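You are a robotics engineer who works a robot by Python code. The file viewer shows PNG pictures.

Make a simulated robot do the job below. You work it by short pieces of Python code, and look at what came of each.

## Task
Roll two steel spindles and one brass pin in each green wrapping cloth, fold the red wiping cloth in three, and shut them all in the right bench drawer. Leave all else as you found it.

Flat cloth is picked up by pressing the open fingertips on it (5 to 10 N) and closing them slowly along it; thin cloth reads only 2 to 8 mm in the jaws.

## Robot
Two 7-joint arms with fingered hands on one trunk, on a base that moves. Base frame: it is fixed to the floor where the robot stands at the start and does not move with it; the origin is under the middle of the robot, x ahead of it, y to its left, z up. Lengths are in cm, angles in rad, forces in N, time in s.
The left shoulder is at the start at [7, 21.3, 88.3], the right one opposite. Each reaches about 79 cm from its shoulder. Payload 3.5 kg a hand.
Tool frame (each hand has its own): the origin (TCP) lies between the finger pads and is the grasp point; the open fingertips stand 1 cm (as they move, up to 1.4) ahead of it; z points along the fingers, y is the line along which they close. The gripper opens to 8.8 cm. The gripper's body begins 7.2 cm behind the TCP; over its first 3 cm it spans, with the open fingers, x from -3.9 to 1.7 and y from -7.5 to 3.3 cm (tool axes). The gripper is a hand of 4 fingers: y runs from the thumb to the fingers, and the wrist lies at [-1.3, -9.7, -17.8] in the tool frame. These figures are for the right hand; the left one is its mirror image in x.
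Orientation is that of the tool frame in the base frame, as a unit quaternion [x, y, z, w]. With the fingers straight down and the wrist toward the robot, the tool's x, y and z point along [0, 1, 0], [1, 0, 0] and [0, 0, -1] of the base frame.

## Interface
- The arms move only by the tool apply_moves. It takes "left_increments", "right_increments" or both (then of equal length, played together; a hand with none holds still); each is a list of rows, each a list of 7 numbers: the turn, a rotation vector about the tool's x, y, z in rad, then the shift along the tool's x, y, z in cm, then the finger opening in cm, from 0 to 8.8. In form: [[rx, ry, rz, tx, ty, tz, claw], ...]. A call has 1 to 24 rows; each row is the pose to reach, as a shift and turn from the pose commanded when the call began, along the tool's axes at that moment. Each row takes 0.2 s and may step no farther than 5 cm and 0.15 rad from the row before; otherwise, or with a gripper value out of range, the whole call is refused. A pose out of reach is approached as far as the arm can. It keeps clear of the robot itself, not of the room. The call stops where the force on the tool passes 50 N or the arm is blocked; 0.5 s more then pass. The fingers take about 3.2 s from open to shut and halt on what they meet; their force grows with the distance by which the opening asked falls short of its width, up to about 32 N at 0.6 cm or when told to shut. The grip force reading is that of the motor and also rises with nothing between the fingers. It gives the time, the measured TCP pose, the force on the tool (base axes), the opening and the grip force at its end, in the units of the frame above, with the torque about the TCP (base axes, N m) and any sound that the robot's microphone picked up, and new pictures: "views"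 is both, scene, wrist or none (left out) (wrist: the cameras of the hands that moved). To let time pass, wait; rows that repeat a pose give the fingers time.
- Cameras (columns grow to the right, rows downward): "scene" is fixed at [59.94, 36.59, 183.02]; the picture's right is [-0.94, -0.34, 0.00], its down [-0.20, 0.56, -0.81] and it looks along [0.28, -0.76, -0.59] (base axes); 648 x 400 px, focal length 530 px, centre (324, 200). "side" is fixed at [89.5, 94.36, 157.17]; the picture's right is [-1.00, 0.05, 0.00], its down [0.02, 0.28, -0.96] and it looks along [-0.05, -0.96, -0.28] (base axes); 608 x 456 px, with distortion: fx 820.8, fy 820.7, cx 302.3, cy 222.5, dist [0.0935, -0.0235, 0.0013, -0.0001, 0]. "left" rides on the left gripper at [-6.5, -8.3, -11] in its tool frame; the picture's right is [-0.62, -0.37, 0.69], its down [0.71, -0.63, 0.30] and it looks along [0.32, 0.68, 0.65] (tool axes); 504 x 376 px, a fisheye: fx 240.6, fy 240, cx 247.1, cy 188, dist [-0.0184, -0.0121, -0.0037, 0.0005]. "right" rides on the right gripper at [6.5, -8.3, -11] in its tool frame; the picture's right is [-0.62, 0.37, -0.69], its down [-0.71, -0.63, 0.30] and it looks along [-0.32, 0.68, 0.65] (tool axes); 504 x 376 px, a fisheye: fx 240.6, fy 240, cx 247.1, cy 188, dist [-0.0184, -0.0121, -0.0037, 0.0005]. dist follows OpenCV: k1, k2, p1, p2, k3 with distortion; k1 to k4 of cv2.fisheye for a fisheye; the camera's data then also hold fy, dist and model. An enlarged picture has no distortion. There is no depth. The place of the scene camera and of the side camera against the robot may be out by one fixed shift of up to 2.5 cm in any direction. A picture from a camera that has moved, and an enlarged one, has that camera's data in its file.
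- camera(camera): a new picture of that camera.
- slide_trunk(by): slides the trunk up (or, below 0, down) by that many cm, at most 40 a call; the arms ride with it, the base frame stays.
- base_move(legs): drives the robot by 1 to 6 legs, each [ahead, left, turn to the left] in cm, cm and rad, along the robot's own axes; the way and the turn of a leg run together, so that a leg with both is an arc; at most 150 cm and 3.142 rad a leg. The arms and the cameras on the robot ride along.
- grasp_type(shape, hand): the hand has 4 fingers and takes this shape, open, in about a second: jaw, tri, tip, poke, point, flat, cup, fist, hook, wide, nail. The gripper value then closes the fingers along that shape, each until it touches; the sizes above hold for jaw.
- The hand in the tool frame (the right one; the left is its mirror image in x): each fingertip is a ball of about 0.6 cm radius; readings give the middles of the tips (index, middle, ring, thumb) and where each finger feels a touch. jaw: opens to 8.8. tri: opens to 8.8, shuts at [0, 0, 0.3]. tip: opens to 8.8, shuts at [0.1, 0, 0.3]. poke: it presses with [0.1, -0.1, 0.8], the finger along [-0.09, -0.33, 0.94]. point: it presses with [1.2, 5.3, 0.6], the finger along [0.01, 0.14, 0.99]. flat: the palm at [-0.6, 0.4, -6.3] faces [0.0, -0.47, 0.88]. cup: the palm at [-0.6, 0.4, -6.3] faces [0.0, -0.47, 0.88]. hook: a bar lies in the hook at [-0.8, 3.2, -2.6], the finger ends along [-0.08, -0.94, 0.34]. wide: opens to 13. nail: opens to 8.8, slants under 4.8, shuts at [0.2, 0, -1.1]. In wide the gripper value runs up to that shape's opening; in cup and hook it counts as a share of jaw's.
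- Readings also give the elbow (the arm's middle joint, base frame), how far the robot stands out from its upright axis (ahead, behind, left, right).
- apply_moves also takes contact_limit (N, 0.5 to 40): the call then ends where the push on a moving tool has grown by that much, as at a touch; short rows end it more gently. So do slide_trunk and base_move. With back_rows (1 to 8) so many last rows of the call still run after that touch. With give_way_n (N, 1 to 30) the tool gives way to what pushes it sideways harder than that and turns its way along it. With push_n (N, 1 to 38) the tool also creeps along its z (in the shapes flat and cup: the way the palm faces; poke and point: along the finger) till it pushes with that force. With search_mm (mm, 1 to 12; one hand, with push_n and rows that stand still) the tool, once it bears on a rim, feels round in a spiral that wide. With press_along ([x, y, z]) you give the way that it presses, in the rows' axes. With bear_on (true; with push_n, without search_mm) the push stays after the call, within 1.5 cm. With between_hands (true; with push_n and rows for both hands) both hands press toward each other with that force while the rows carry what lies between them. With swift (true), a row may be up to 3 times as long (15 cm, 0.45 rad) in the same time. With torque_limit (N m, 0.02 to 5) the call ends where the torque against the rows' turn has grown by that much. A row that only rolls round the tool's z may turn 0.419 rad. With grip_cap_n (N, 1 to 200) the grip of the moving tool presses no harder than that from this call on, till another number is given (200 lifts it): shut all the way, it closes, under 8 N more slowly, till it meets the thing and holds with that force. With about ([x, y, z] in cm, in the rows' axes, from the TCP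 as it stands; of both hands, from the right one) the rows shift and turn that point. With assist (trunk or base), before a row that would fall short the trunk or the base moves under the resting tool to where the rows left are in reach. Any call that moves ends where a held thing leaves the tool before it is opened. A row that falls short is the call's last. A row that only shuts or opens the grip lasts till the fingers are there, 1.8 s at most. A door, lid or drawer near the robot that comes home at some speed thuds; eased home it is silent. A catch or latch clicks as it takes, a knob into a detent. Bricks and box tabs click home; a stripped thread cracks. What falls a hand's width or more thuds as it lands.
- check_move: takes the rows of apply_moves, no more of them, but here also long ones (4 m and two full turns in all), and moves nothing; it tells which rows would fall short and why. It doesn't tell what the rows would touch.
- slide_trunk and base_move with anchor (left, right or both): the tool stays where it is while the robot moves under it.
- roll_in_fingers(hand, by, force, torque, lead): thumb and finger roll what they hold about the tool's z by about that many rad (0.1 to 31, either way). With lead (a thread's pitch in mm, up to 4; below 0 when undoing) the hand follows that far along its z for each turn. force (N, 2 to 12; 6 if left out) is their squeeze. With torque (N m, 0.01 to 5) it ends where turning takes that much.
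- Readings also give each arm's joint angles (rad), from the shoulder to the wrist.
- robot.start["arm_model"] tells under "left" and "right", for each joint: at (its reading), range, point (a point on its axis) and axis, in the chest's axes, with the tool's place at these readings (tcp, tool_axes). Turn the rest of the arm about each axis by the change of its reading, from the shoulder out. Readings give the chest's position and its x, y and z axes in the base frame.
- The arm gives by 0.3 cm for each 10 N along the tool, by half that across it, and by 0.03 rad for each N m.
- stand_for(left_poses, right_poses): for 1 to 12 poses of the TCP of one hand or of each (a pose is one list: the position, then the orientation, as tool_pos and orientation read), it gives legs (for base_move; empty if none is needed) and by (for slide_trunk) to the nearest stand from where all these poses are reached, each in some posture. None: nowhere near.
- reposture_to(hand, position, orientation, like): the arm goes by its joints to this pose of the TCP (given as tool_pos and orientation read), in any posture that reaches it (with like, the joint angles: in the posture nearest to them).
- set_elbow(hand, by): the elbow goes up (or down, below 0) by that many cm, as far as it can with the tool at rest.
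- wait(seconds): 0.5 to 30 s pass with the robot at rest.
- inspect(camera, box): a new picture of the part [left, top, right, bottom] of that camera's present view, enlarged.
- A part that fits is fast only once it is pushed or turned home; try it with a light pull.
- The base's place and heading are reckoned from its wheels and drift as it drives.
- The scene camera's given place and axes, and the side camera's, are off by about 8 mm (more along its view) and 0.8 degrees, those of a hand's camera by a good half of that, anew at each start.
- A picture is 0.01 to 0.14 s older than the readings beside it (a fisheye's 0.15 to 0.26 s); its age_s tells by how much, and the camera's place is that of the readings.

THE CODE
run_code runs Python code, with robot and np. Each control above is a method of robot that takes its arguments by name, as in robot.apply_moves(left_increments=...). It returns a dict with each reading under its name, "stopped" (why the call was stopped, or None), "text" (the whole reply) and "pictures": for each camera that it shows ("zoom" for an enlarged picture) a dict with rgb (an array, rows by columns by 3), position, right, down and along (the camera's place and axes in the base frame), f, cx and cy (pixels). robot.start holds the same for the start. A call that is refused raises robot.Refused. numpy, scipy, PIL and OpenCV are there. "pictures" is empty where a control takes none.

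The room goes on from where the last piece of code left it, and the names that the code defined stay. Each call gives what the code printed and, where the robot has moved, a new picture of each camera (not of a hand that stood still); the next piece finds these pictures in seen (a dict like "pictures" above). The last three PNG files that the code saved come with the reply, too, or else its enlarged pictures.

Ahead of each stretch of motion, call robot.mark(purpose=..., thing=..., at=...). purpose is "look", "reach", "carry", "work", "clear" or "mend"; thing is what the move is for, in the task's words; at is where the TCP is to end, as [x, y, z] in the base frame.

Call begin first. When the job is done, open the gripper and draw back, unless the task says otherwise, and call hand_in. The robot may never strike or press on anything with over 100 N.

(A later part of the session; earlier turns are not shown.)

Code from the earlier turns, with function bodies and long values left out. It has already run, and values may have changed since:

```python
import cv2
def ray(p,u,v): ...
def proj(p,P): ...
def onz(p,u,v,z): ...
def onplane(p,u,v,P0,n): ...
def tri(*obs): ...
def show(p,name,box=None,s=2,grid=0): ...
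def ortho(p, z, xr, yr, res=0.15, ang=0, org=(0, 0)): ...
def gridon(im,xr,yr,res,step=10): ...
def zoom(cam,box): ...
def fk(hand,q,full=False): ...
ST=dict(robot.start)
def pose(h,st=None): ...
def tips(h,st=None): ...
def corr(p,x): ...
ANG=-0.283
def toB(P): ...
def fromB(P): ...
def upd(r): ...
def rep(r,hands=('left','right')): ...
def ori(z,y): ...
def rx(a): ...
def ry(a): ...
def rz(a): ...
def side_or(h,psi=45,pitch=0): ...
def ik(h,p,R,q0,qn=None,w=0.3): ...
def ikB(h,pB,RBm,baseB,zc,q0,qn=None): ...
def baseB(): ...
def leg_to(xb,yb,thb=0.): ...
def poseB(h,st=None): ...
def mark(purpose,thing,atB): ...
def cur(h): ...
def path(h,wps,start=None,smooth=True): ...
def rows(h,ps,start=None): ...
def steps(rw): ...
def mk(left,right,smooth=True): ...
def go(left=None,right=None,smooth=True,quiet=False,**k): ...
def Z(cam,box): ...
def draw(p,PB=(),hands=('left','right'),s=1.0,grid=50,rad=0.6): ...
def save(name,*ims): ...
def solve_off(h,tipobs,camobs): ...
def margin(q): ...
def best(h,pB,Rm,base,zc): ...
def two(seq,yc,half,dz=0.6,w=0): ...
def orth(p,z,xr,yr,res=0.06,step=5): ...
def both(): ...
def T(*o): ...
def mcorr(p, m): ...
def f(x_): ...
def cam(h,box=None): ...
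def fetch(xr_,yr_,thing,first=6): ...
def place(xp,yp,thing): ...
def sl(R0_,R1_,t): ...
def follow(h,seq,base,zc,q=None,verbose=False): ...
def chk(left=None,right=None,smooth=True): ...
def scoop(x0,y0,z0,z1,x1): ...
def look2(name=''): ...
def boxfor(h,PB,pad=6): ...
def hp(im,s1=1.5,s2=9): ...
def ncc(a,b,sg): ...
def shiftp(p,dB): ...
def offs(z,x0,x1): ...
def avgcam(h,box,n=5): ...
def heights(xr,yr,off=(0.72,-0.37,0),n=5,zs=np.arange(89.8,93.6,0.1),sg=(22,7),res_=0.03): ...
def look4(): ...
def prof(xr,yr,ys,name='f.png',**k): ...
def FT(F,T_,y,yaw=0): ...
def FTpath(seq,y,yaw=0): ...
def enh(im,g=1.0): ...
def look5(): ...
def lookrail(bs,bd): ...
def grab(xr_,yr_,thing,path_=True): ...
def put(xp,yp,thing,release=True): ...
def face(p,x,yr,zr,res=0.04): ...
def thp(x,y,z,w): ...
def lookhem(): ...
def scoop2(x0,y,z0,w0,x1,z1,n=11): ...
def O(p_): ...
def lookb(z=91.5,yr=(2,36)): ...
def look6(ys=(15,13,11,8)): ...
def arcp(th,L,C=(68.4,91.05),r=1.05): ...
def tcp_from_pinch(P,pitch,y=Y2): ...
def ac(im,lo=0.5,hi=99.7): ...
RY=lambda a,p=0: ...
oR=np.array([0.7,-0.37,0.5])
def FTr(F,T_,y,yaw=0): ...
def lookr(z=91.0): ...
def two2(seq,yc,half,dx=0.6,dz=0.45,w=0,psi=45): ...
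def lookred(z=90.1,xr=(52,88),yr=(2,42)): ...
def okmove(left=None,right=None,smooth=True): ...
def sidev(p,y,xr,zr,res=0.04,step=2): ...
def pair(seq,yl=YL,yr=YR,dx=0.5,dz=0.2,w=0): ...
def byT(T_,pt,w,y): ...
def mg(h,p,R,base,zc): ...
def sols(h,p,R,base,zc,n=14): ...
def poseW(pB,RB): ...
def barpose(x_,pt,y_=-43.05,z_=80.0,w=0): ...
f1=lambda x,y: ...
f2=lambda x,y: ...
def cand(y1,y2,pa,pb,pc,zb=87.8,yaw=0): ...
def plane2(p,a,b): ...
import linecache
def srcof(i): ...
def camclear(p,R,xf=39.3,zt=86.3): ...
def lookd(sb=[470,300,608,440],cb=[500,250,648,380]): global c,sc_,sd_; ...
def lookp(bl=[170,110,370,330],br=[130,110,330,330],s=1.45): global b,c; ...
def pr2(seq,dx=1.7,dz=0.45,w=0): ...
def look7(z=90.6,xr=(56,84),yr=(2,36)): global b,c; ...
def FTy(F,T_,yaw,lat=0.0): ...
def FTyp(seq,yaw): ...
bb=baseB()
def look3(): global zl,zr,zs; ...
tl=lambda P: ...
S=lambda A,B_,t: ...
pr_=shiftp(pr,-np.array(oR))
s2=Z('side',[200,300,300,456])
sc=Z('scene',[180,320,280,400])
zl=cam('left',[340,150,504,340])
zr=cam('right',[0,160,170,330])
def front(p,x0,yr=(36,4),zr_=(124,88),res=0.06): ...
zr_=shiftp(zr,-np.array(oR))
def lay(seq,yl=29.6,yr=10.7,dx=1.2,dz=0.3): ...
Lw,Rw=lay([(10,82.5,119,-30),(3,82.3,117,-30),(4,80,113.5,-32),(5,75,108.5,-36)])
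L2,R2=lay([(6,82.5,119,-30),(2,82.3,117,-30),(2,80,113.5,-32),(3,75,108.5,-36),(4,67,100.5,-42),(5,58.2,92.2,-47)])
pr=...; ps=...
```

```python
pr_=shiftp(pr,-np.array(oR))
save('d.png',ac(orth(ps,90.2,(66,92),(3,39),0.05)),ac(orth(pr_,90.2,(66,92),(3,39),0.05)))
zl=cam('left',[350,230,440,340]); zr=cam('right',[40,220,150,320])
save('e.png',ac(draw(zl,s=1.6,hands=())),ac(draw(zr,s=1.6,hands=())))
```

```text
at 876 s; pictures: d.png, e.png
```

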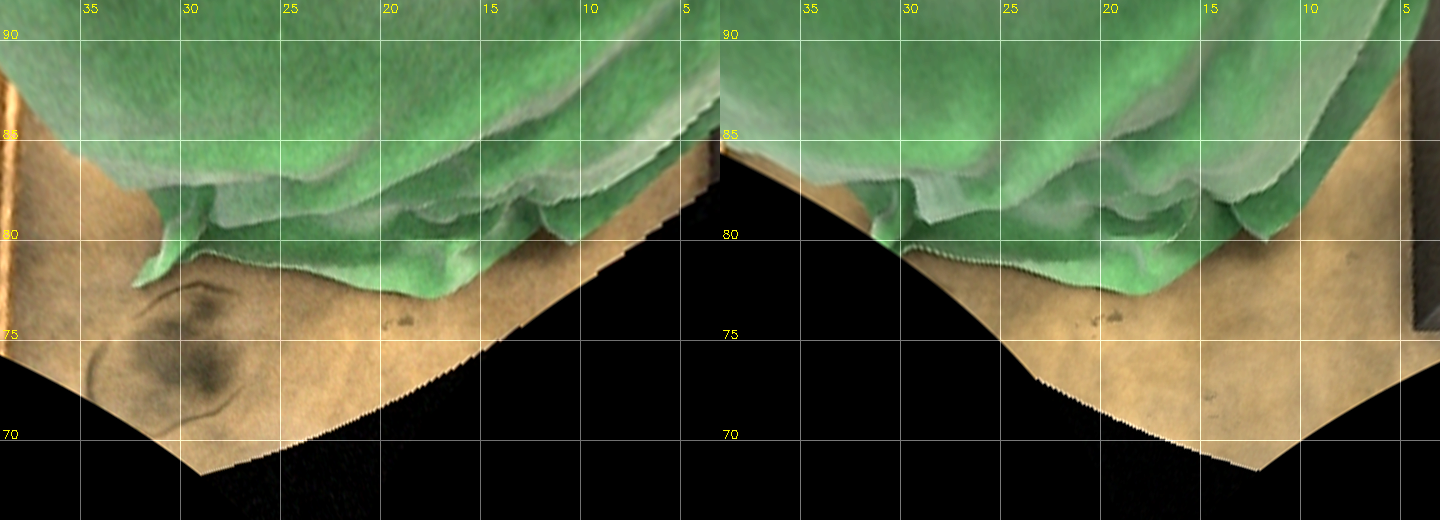

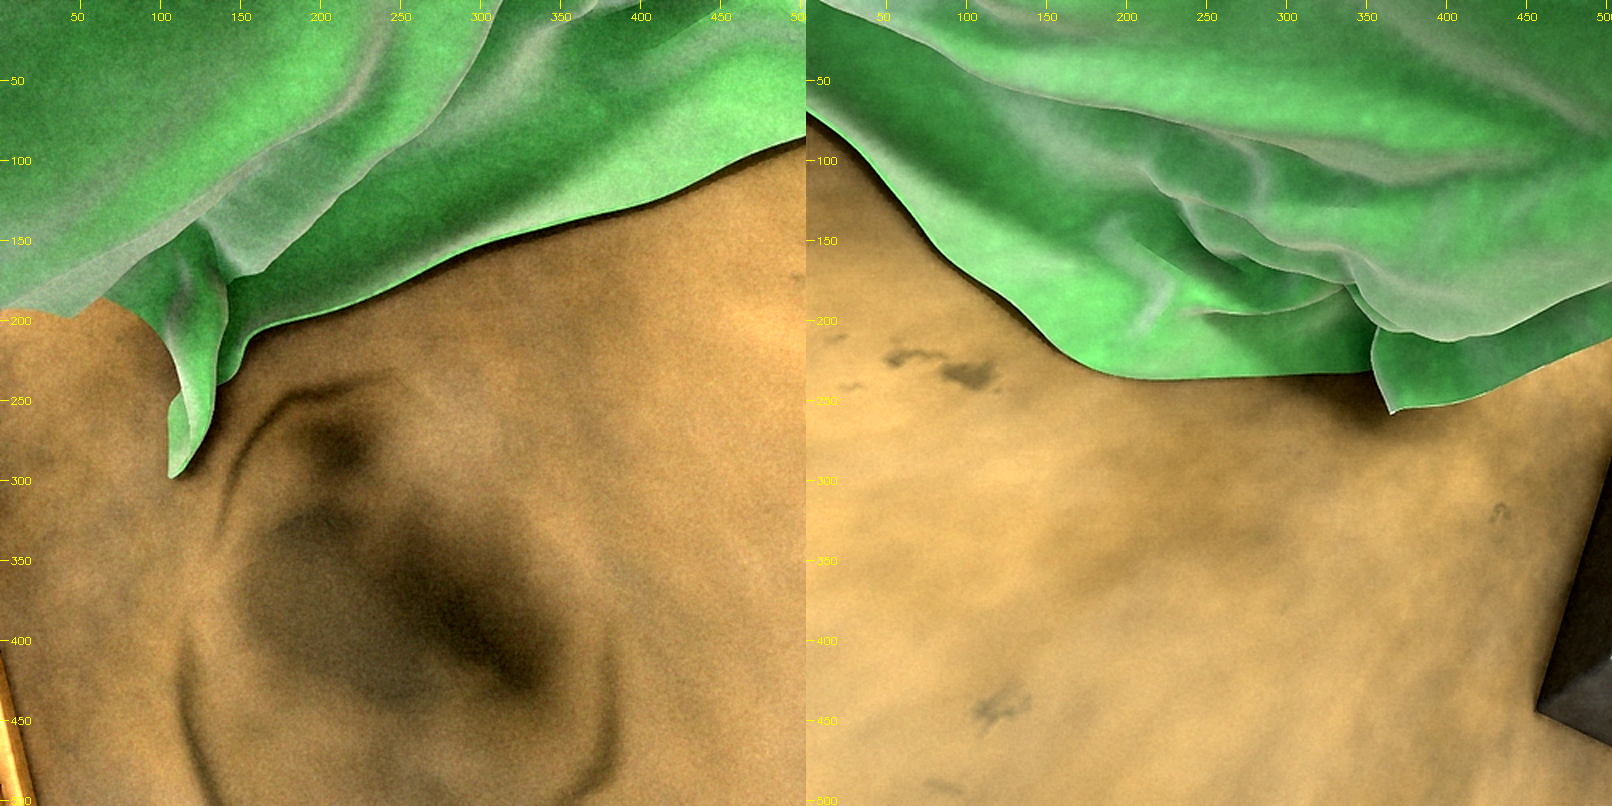

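```python
seqA=[(3,72.5,114,-32),(5,61,115,-28),(3,57,111.5,-26),(3,59.5,106.5,-25),(4,66,100,-24),(5,74,95,-22)]
Lw,Rw=lay(seqA,dx=1.2,dz=0.4); chk(Lw,Rw)
for pt in (-15,-25,-35):
  for zc in (125,115,108):
    ql,el,_=ikB('left',(81.5,29.6,91.7),O(pt),bb,zc,ST['left_joint angles']); qr,er,_=ikB('right',(82.0,10.7,92.1),O(pt),bb,zc,ST['right_joint angles'])
    print(pt,zc,np.round(ql,2),round(el,2),np.round(qr,2),round(er,2))
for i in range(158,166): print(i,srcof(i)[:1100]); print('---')
```

```text
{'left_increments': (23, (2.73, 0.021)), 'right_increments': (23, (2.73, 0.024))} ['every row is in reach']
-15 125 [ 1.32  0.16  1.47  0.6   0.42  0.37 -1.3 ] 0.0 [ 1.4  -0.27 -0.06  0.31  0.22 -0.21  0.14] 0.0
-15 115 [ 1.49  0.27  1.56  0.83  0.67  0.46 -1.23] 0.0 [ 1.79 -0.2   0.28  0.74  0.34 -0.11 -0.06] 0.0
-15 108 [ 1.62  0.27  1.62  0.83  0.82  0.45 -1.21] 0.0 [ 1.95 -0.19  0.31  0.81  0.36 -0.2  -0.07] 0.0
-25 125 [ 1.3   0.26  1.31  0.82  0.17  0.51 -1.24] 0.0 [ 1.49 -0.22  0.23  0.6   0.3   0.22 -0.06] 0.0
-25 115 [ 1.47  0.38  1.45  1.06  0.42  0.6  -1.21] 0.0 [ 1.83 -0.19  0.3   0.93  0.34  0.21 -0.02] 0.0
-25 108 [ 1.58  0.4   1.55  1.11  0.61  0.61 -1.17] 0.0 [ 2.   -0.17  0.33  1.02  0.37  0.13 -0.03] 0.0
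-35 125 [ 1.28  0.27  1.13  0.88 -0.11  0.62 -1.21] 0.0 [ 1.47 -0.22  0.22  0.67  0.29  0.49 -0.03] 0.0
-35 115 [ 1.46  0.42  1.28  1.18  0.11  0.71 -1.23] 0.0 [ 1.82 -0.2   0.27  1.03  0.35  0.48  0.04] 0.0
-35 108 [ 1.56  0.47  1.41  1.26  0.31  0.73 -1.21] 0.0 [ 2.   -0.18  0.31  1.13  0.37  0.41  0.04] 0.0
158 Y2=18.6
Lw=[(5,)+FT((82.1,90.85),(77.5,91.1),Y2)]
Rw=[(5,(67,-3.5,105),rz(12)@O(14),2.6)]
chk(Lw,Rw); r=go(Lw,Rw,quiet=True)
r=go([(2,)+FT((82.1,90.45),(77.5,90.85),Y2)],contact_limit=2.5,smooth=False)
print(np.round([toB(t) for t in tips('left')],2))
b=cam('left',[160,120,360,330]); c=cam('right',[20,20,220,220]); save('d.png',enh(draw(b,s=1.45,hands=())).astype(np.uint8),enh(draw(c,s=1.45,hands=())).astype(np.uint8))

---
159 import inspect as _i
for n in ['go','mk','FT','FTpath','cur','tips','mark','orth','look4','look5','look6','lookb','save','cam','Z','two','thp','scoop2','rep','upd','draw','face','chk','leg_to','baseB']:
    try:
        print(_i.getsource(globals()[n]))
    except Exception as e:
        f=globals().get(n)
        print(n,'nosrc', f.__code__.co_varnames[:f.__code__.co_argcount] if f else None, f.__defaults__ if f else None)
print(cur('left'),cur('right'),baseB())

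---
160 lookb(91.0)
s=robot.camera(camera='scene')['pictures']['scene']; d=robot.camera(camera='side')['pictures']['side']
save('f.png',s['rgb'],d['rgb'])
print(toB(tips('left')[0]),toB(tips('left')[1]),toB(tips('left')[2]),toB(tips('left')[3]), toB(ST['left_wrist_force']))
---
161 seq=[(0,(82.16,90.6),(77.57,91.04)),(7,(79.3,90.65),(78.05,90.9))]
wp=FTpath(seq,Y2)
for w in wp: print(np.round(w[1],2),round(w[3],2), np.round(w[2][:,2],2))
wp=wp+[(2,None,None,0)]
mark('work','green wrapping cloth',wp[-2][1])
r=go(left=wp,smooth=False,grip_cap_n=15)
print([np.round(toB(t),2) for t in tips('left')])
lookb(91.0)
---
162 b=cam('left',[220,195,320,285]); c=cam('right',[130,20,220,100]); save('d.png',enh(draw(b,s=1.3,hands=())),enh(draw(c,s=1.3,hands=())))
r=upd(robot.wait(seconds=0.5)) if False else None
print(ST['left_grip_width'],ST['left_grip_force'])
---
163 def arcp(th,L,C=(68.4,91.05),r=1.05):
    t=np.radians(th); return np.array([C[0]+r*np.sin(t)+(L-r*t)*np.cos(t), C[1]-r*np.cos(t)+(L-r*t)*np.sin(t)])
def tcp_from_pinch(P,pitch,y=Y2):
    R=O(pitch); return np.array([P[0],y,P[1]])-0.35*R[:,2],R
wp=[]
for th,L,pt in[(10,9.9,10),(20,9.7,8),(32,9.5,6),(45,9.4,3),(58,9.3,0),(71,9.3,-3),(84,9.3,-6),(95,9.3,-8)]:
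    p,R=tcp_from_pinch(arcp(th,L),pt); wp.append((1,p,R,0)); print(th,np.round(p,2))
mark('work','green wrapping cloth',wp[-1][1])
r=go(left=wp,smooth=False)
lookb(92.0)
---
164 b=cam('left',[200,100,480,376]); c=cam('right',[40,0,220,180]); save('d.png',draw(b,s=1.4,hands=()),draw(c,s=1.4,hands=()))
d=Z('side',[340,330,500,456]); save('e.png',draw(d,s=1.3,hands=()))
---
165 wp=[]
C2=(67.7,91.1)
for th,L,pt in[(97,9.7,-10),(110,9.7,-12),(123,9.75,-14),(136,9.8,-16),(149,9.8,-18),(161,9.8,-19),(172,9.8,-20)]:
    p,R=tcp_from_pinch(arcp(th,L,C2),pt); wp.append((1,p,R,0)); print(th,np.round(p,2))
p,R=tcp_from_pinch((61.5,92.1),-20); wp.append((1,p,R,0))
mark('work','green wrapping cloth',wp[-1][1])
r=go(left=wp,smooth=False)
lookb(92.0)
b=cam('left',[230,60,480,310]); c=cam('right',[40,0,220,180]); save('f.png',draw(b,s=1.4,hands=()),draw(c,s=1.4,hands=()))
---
at 876 s; pictures: scene, side
```

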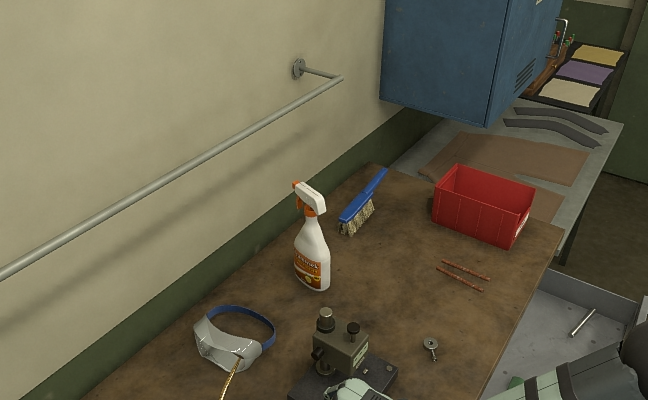

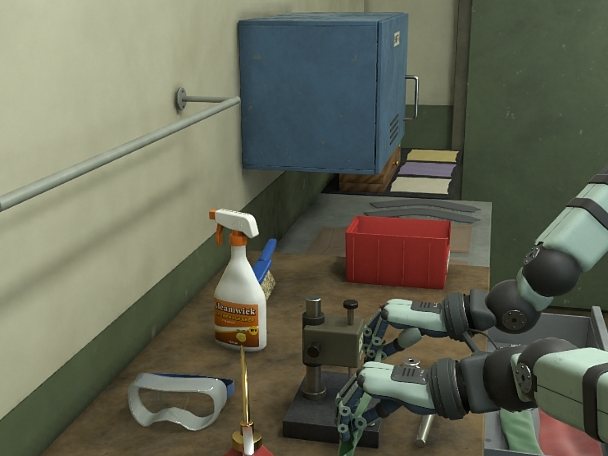

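```python
mark('carry','green wrapping cloth',(74,29.6,95))
Lw,Rw=lay(seqA,dx=1.2,dz=0.4)
def looko(z=90.3,xr=(52,88),yr=(3,39)):
    global ps,pr,pr_
    ps=cam('left'); pr=cam('right'); pr_=shiftp(pr,-np.array(oR))
    save('d.png',draw(ps,s=1.6,hands=()),draw(pr,s=1.6,hands=()))
    save('e.png',orth(ps,z,xr,yr,0.05),orth(pr_,z,xr,yr,0.05))
if okmove(Lw,Rw):
    r=go(Lw,Rw); looko()
```

```text
t 881.6 stopped: None
left B [74.19 29.59 94.91] z [ 0.38 -0.   -0.92] y [0.92 0.   0.38] F [ 1.29 -0.15  0.1 ] w 0.0 gf 13.9 q [ 1.77  0.3   0.7   1.45  0.34  0.68 -0.48]
right B [75.26 10.7  95.42] z [ 0.38 -0.   -0.93] y [ 0.93 -0.    0.38] F [ 0.1 -0.7 -1.1] w 0.0 gf 20.3 q [ 1.87 -0.2   0.31  1.28  0.4   0.46  0.11]
at 882 s; pictures: scene, right, left, side, d.png, e.png
```

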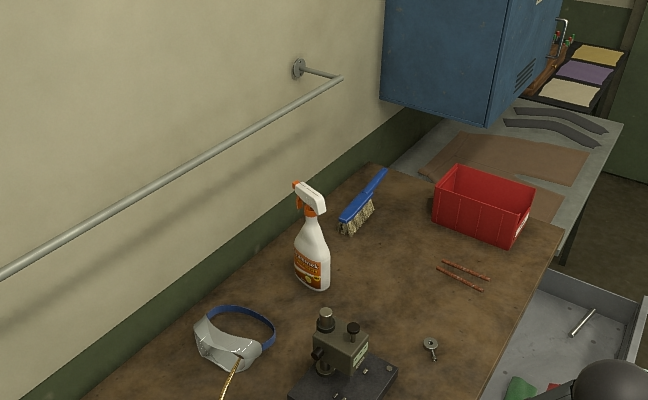

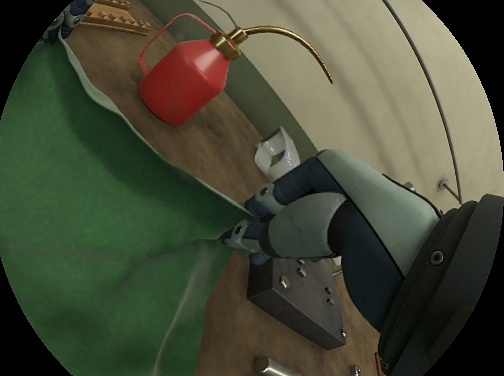

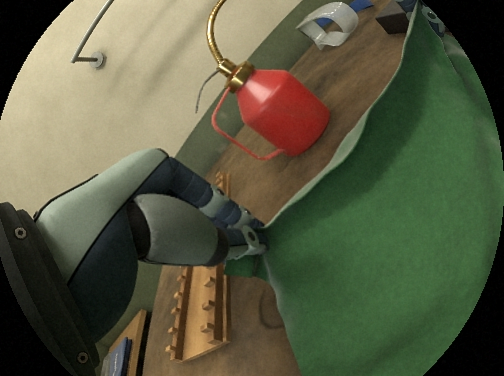

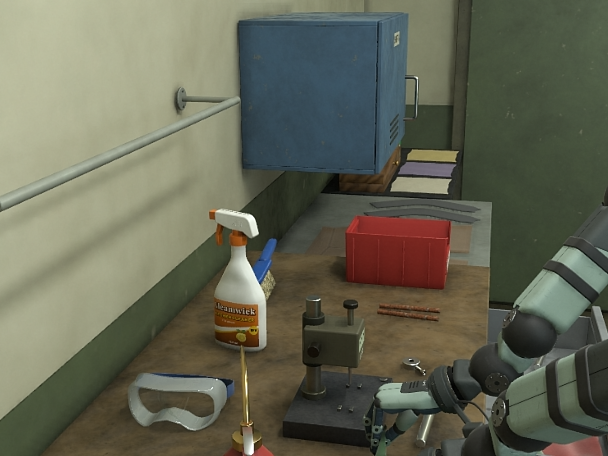

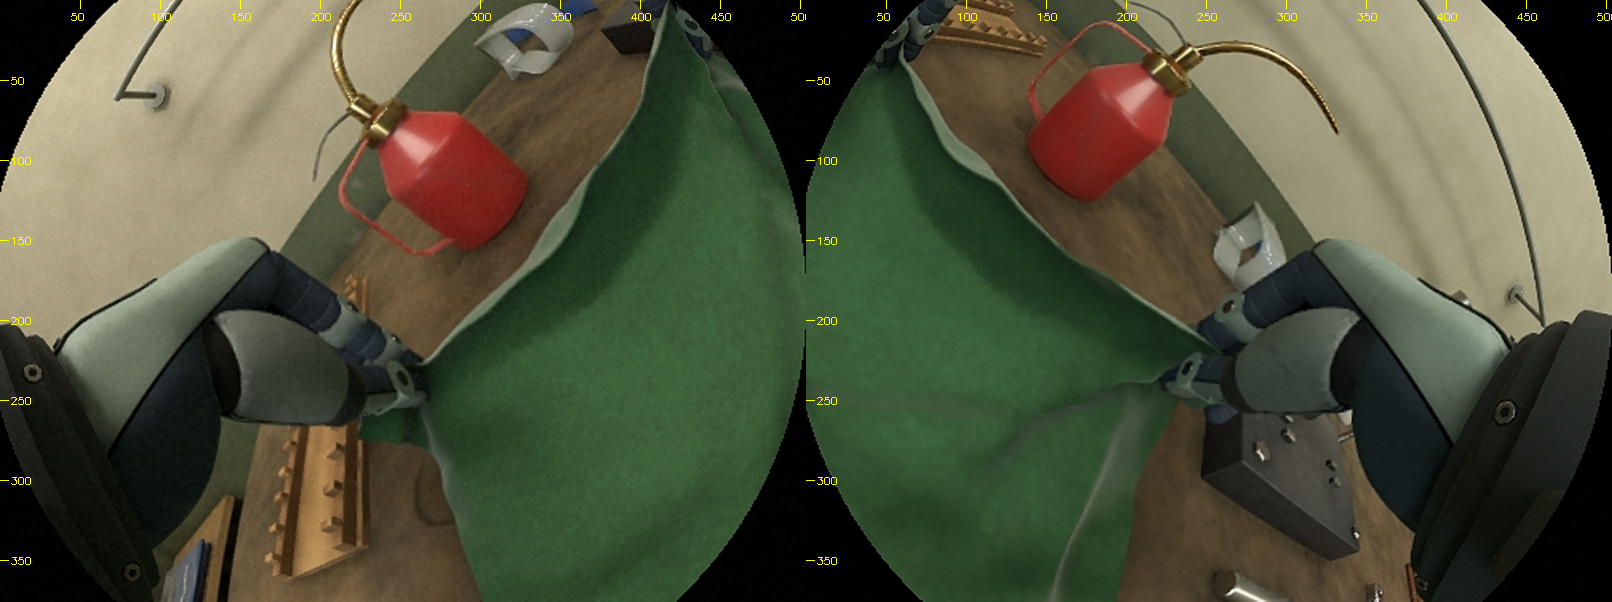

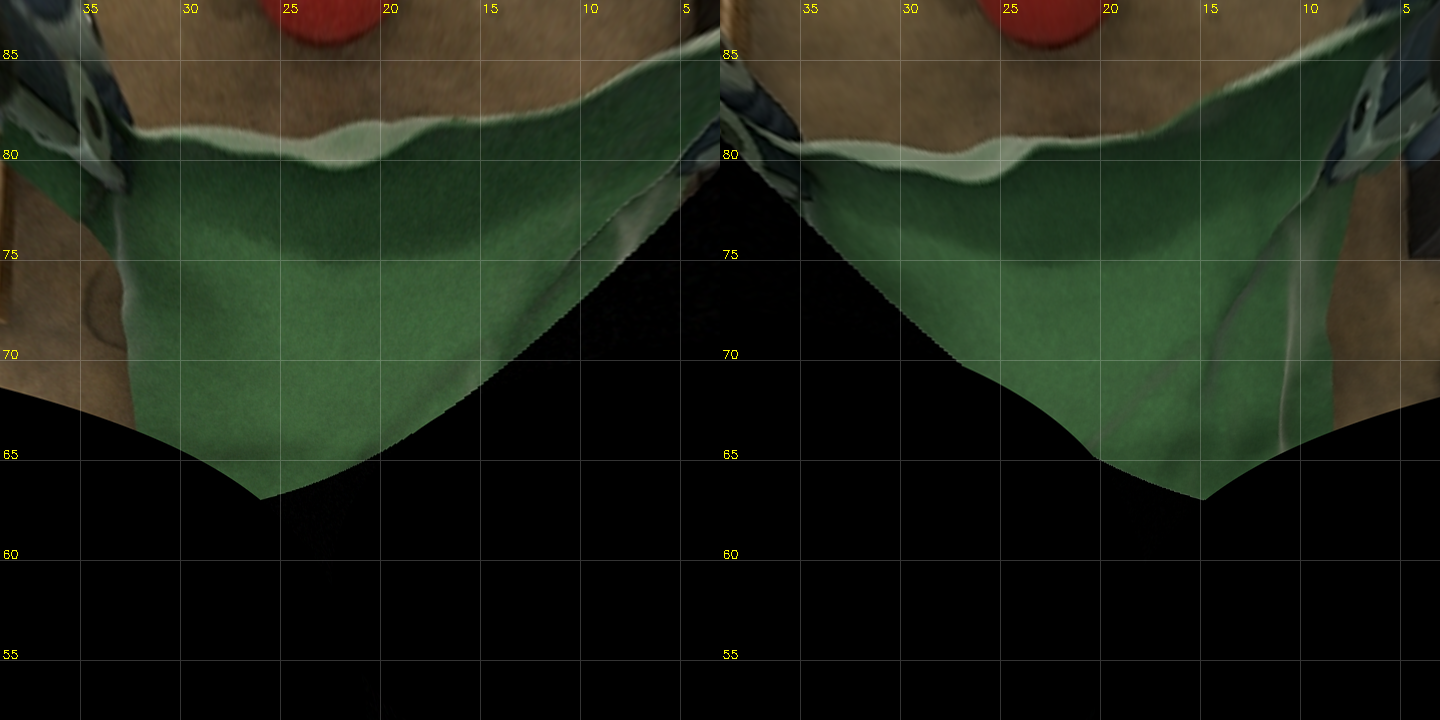

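```python
Lw=[(5,(78.8,29.6,92.8),O(-22),0),(4,(80.9,29.6,91.6),O(-22),0)]
Rw=[(5,(78.8,10.6,93.2),O(-22),0),(4,(80.4,10.5,92.1),O(-22),0)]
mark('carry','green wrapping cloth',(80.9,29.6,91.6))
if okmove(Lw,Rw):
    r=go(Lw,Rw)
    Lw=[(1,(81.1,29.6,91.7),O(-22),0.8),(1,(81.4,29.6,91.8),O(-22),1.6),(1,(81.7,29.6,92.0),O(-22),2.4),(2,(82.2,29.6,92.2),O(-22),2.6),(3,(81.5,29.8,96.5),O(-20),2.6),(10,(62,31,104),O(0),3.6)]
    Rw=[(1,(80.6,10.5,92.2),O(-22),0.8),(1,(80.9,10.5,92.3),O(-22),1.6),(1,(81.2,10.5,92.5),O(-22),2.4),(2,(82.6,10.5,92.6),O(-22),2.6),(3,(82,10.5,97),O(-20),2.6),(10,(64,5,104),O(0),3.6)]
    mark('clear','green wrapping cloth',(62,31,104))
    if okmove(Lw,Rw):
        r=go(Lw,Rw)
    looko()
```

```text
t 884.9 stopped: None
left B [80.83 29.55 91.67] z [ 0.38  0.   -0.93] y [ 0.93 -0.    0.38] F [ 0.78 -0.19  0.8 ] w 0.0 gf 14.0 q [ 1.57  0.14  0.67  0.93  0.25  0.41 -0.55]
right B [80.29 10.49 92.07] z [ 0.38 -0.   -0.93] y [0.93 0.   0.38] F [-0.25  0.14 -0.5 ] w 0.0 gf 20.3 q [ 1.62 -0.22  0.23  0.83  0.32  0.27  0.  ]
t 889.7 stopped: None
left B [ 61.87  30.99 104.01] z [ 0. -0. -1.] y [1. 0. 0.] F [ 1.26 -0.05  0.7 ] w 3.71 gf 0.0 q [ 2.17  0.46  0.83  1.89  0.84  0.26 -0.22]
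right B [ 64.03   4.92 104.09] z [ 0.    0.01 -1.  ] y [1.   0.01 0.  ] F [ 0.33 -0.42 -0.7 ] w 3.67 gf 0.1 q [2.36 0.02 0.35 1.79 0.34 0.07 0.05]
at 890 s; pictures: scene, right, left, side, d.png, e.png
```

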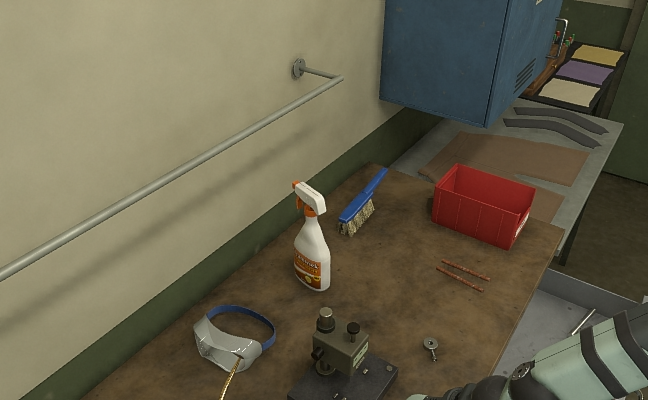

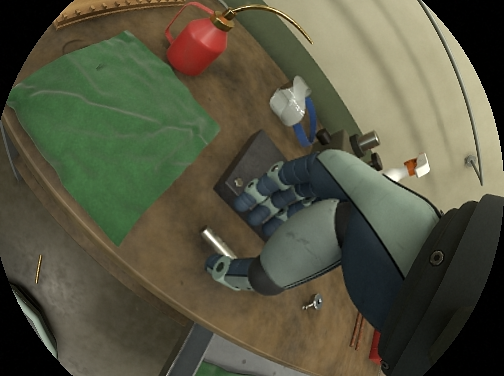

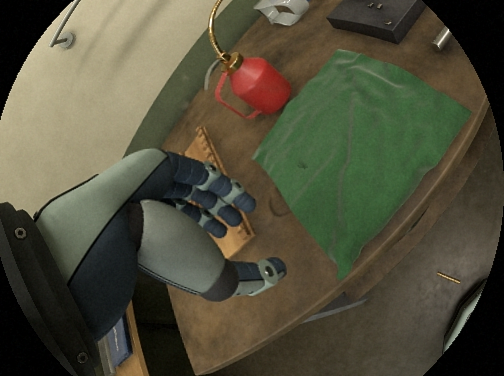

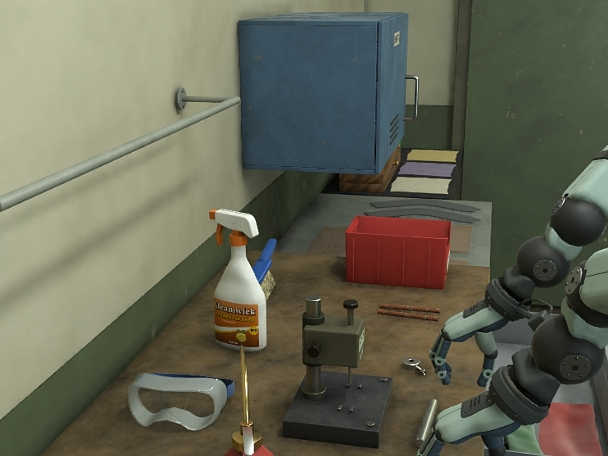

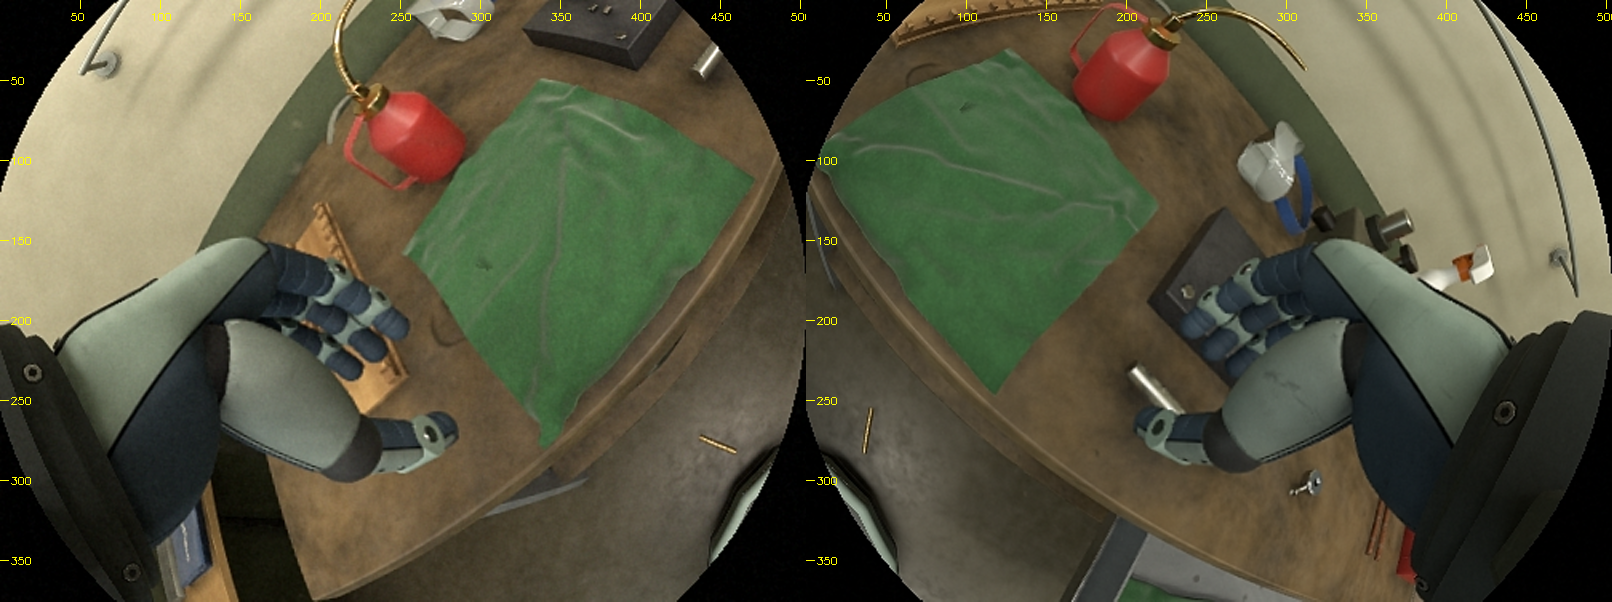

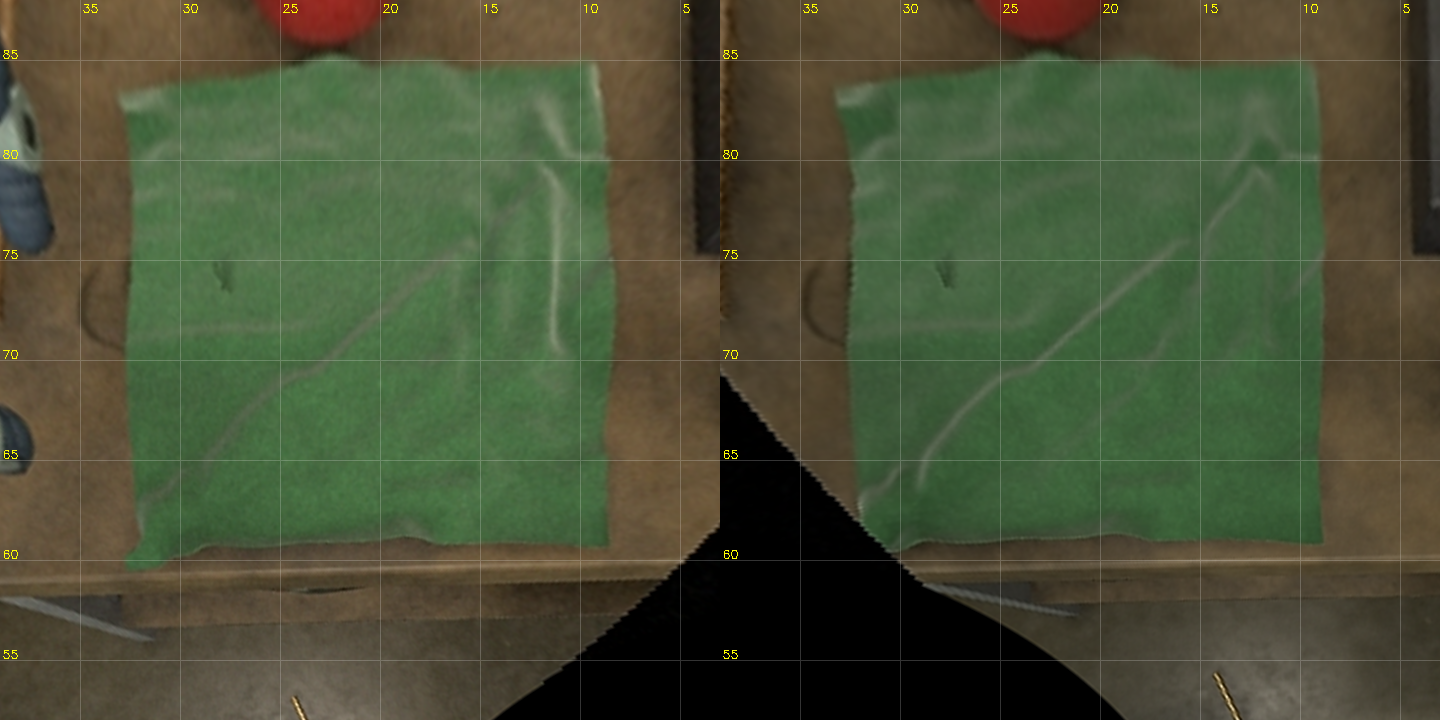

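```python
import re
idx=sorted(int(k[4:]) for k in linecache.cache if re.fullmatch(r'code\d+',k))
zl=cam('left',[425,255,475,300]); zr=cam('right',[15,240,65,295]); zs=Z('side',[400,385,460,456])
save('d.png',ac(draw(zl,s=1.2,hands=())),ac(draw(zr,s=1.2,hands=())))
save('e.png',ac(orth(zl,0.4,(34,58),(8,32),0.04,2)),ac(orth(shiftp(zr,-np.array(oR)),0.4,(34,58),(8,32),0.04,2)))
save('f.png',orth(pr,91.3,(62,78),(-14,6),0.04,2),orth(ps,90.8,(62,78),(-14,6),0.04,2))
```

```text
at 890 s; pictures: d.png, e.png, f.png
```

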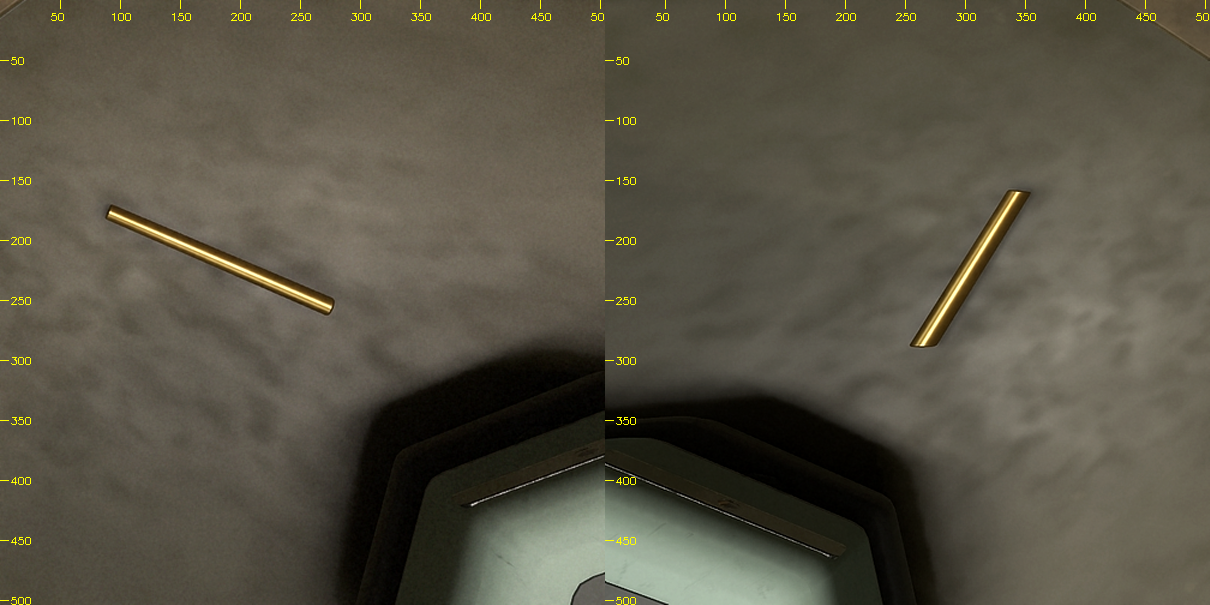

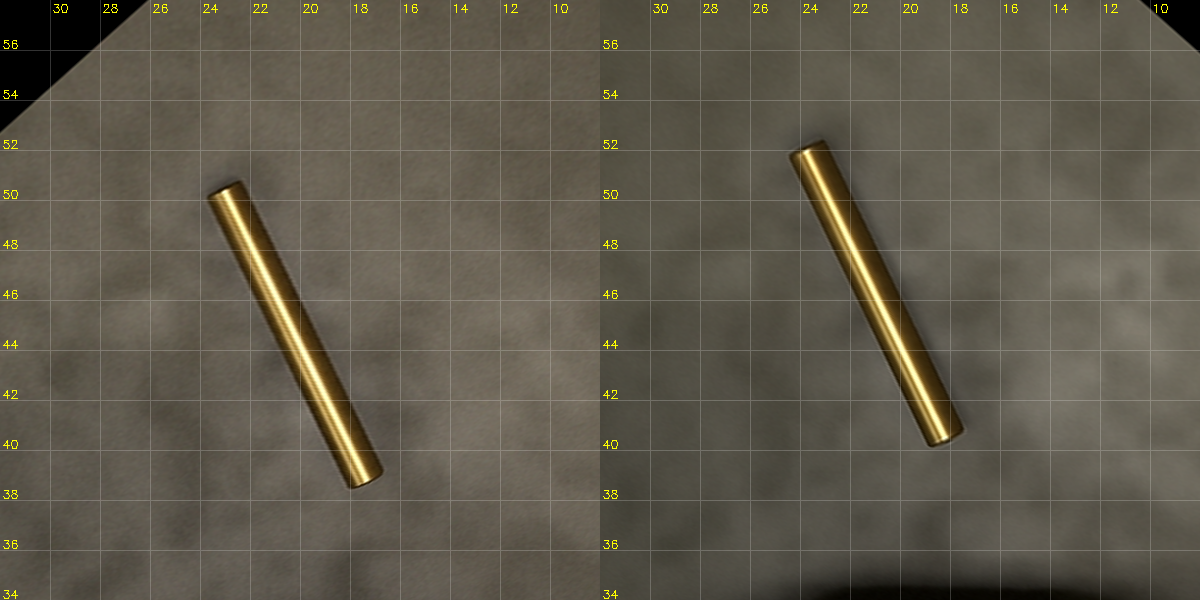

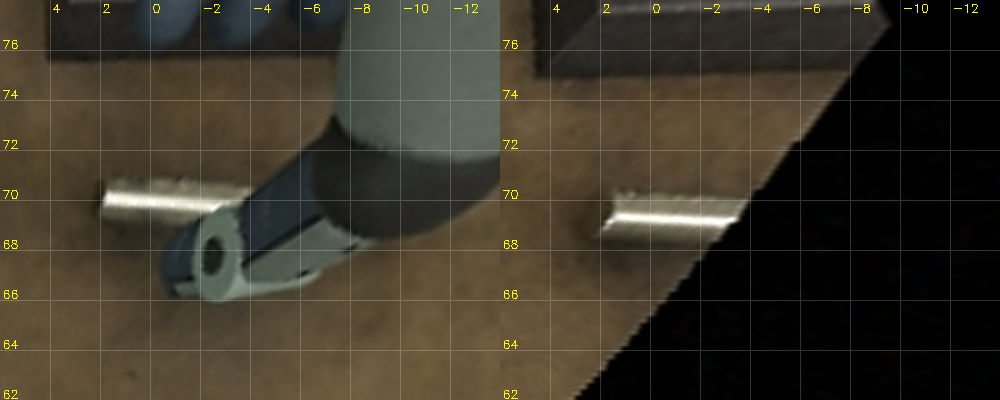

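```python
def byF(F,pt,w,y):
    R=O(pt); return np.array([F[0],y,F[1]])-(w/2+0.62)*R[:,1]-0.25*R[:,2],R,w
oRv=np.array(oR)
def bothF(n,F,pt,w,yl=28.3,yr=13.2):
    p,R,w_=byF(F,pt,w,yl); q,_,_=byF(F,pt,w,yr); return (n,p,R,w),(n,q+oRv,R,w)
a,b=bothF(8,(64.8,92.6),10,3.6); c,d=bothF(3,(64.8,91.15),10,3.6)
mark('reach','green wrapping cloth',c[1])
if okmove([a,c],[b,d]):
    r=go([a,c],[b,d])
    print([np.round(toB(t),2) for t in tips('left')],[np.round(toB(t)-oRv,2) for t in tips('right')])
    pl0,Rl0,_=cur('left'); pr0,Rr0,_=cur('right'); dv=np.array([-3.7,0,0])
    mark('work','green wrapping cloth',pl0+dv)
    r=go([(3,pl0,Rl0,3.6),(8,pl0+dv,Rl0,3.6)],[(3,pr0,Rr0,3.6),(8,pr0+dv,Rr0,3.6)],smooth=False,push_n=4)
    print([np.round(toB(t),2) for t in tips('left')],[np.round(toB(t)-oRv,2) for t in tips('right')])
    looko()
```

```text
t 892.4 stopped: None
left B [62.39 28.47 91.74] z [-0.18 -0.02 -0.98] y [ 0.98 -0.01 -0.18] F [-0.5   4.96  0.2 ] w 3.71 gf 0.1 q [ 1.85  0.31  0.78  1.58  0.71  0.19 -0.3 ]
right B [63.2  12.71 92.22] z [-0.18  0.01 -0.98] y [ 0.98  0.01 -0.18] F [ 0.72 -5.   -0.9 ] w 3.67 gf 0.1 q [ 2.   -0.18  0.4   1.46  0.39 -0.05  0.14]
[array([64.7 , 27.95, 90.98]), array([64.7 , 29.45, 90.93]), array([64.72, 30.77, 91.23]), array([59.86, 28.49, 92.05])] [array([64.85, 13.59, 91.03]), array([64.8 , 12.08, 90.97]), array([64.89, 10.82, 91.22]), array([60.14, 13.1 , 91.93])]
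t 895.1 stopped: None
left B [58.59 28.43 91.28] z [-0.17 -0.02 -0.98] y [ 0.98 -0.01 -0.17] F [0.4 4.7 2. ] w 3.71 gf 0.0 q [ 1.87  0.34  0.78  1.75  0.73  0.29 -0.22]
right B [59.51 12.71 91.79] z [-0.17  0.02 -0.99] y [ 0.99  0.01 -0.17] F [ 1.34 -5.34  1.9 ] w 3.6 gf 0.0 q [ 2.04 -0.18  0.42  1.63  0.41  0.07  0.2 ]
[array([60.9 , 27.9 , 90.52]), array([60.91, 29.4 , 90.47]), array([60.92, 30.73, 90.77]), array([56.06, 28.44, 91.59])] [array([61.17, 13.66, 90.54]), array([61.11, 12.08, 90.55]), array([61.19, 10.82, 90.8 ]), array([56.31, 13.05, 91.51])]
at 895 s; pictures: scene, right, left, side, d.png, e.png
```

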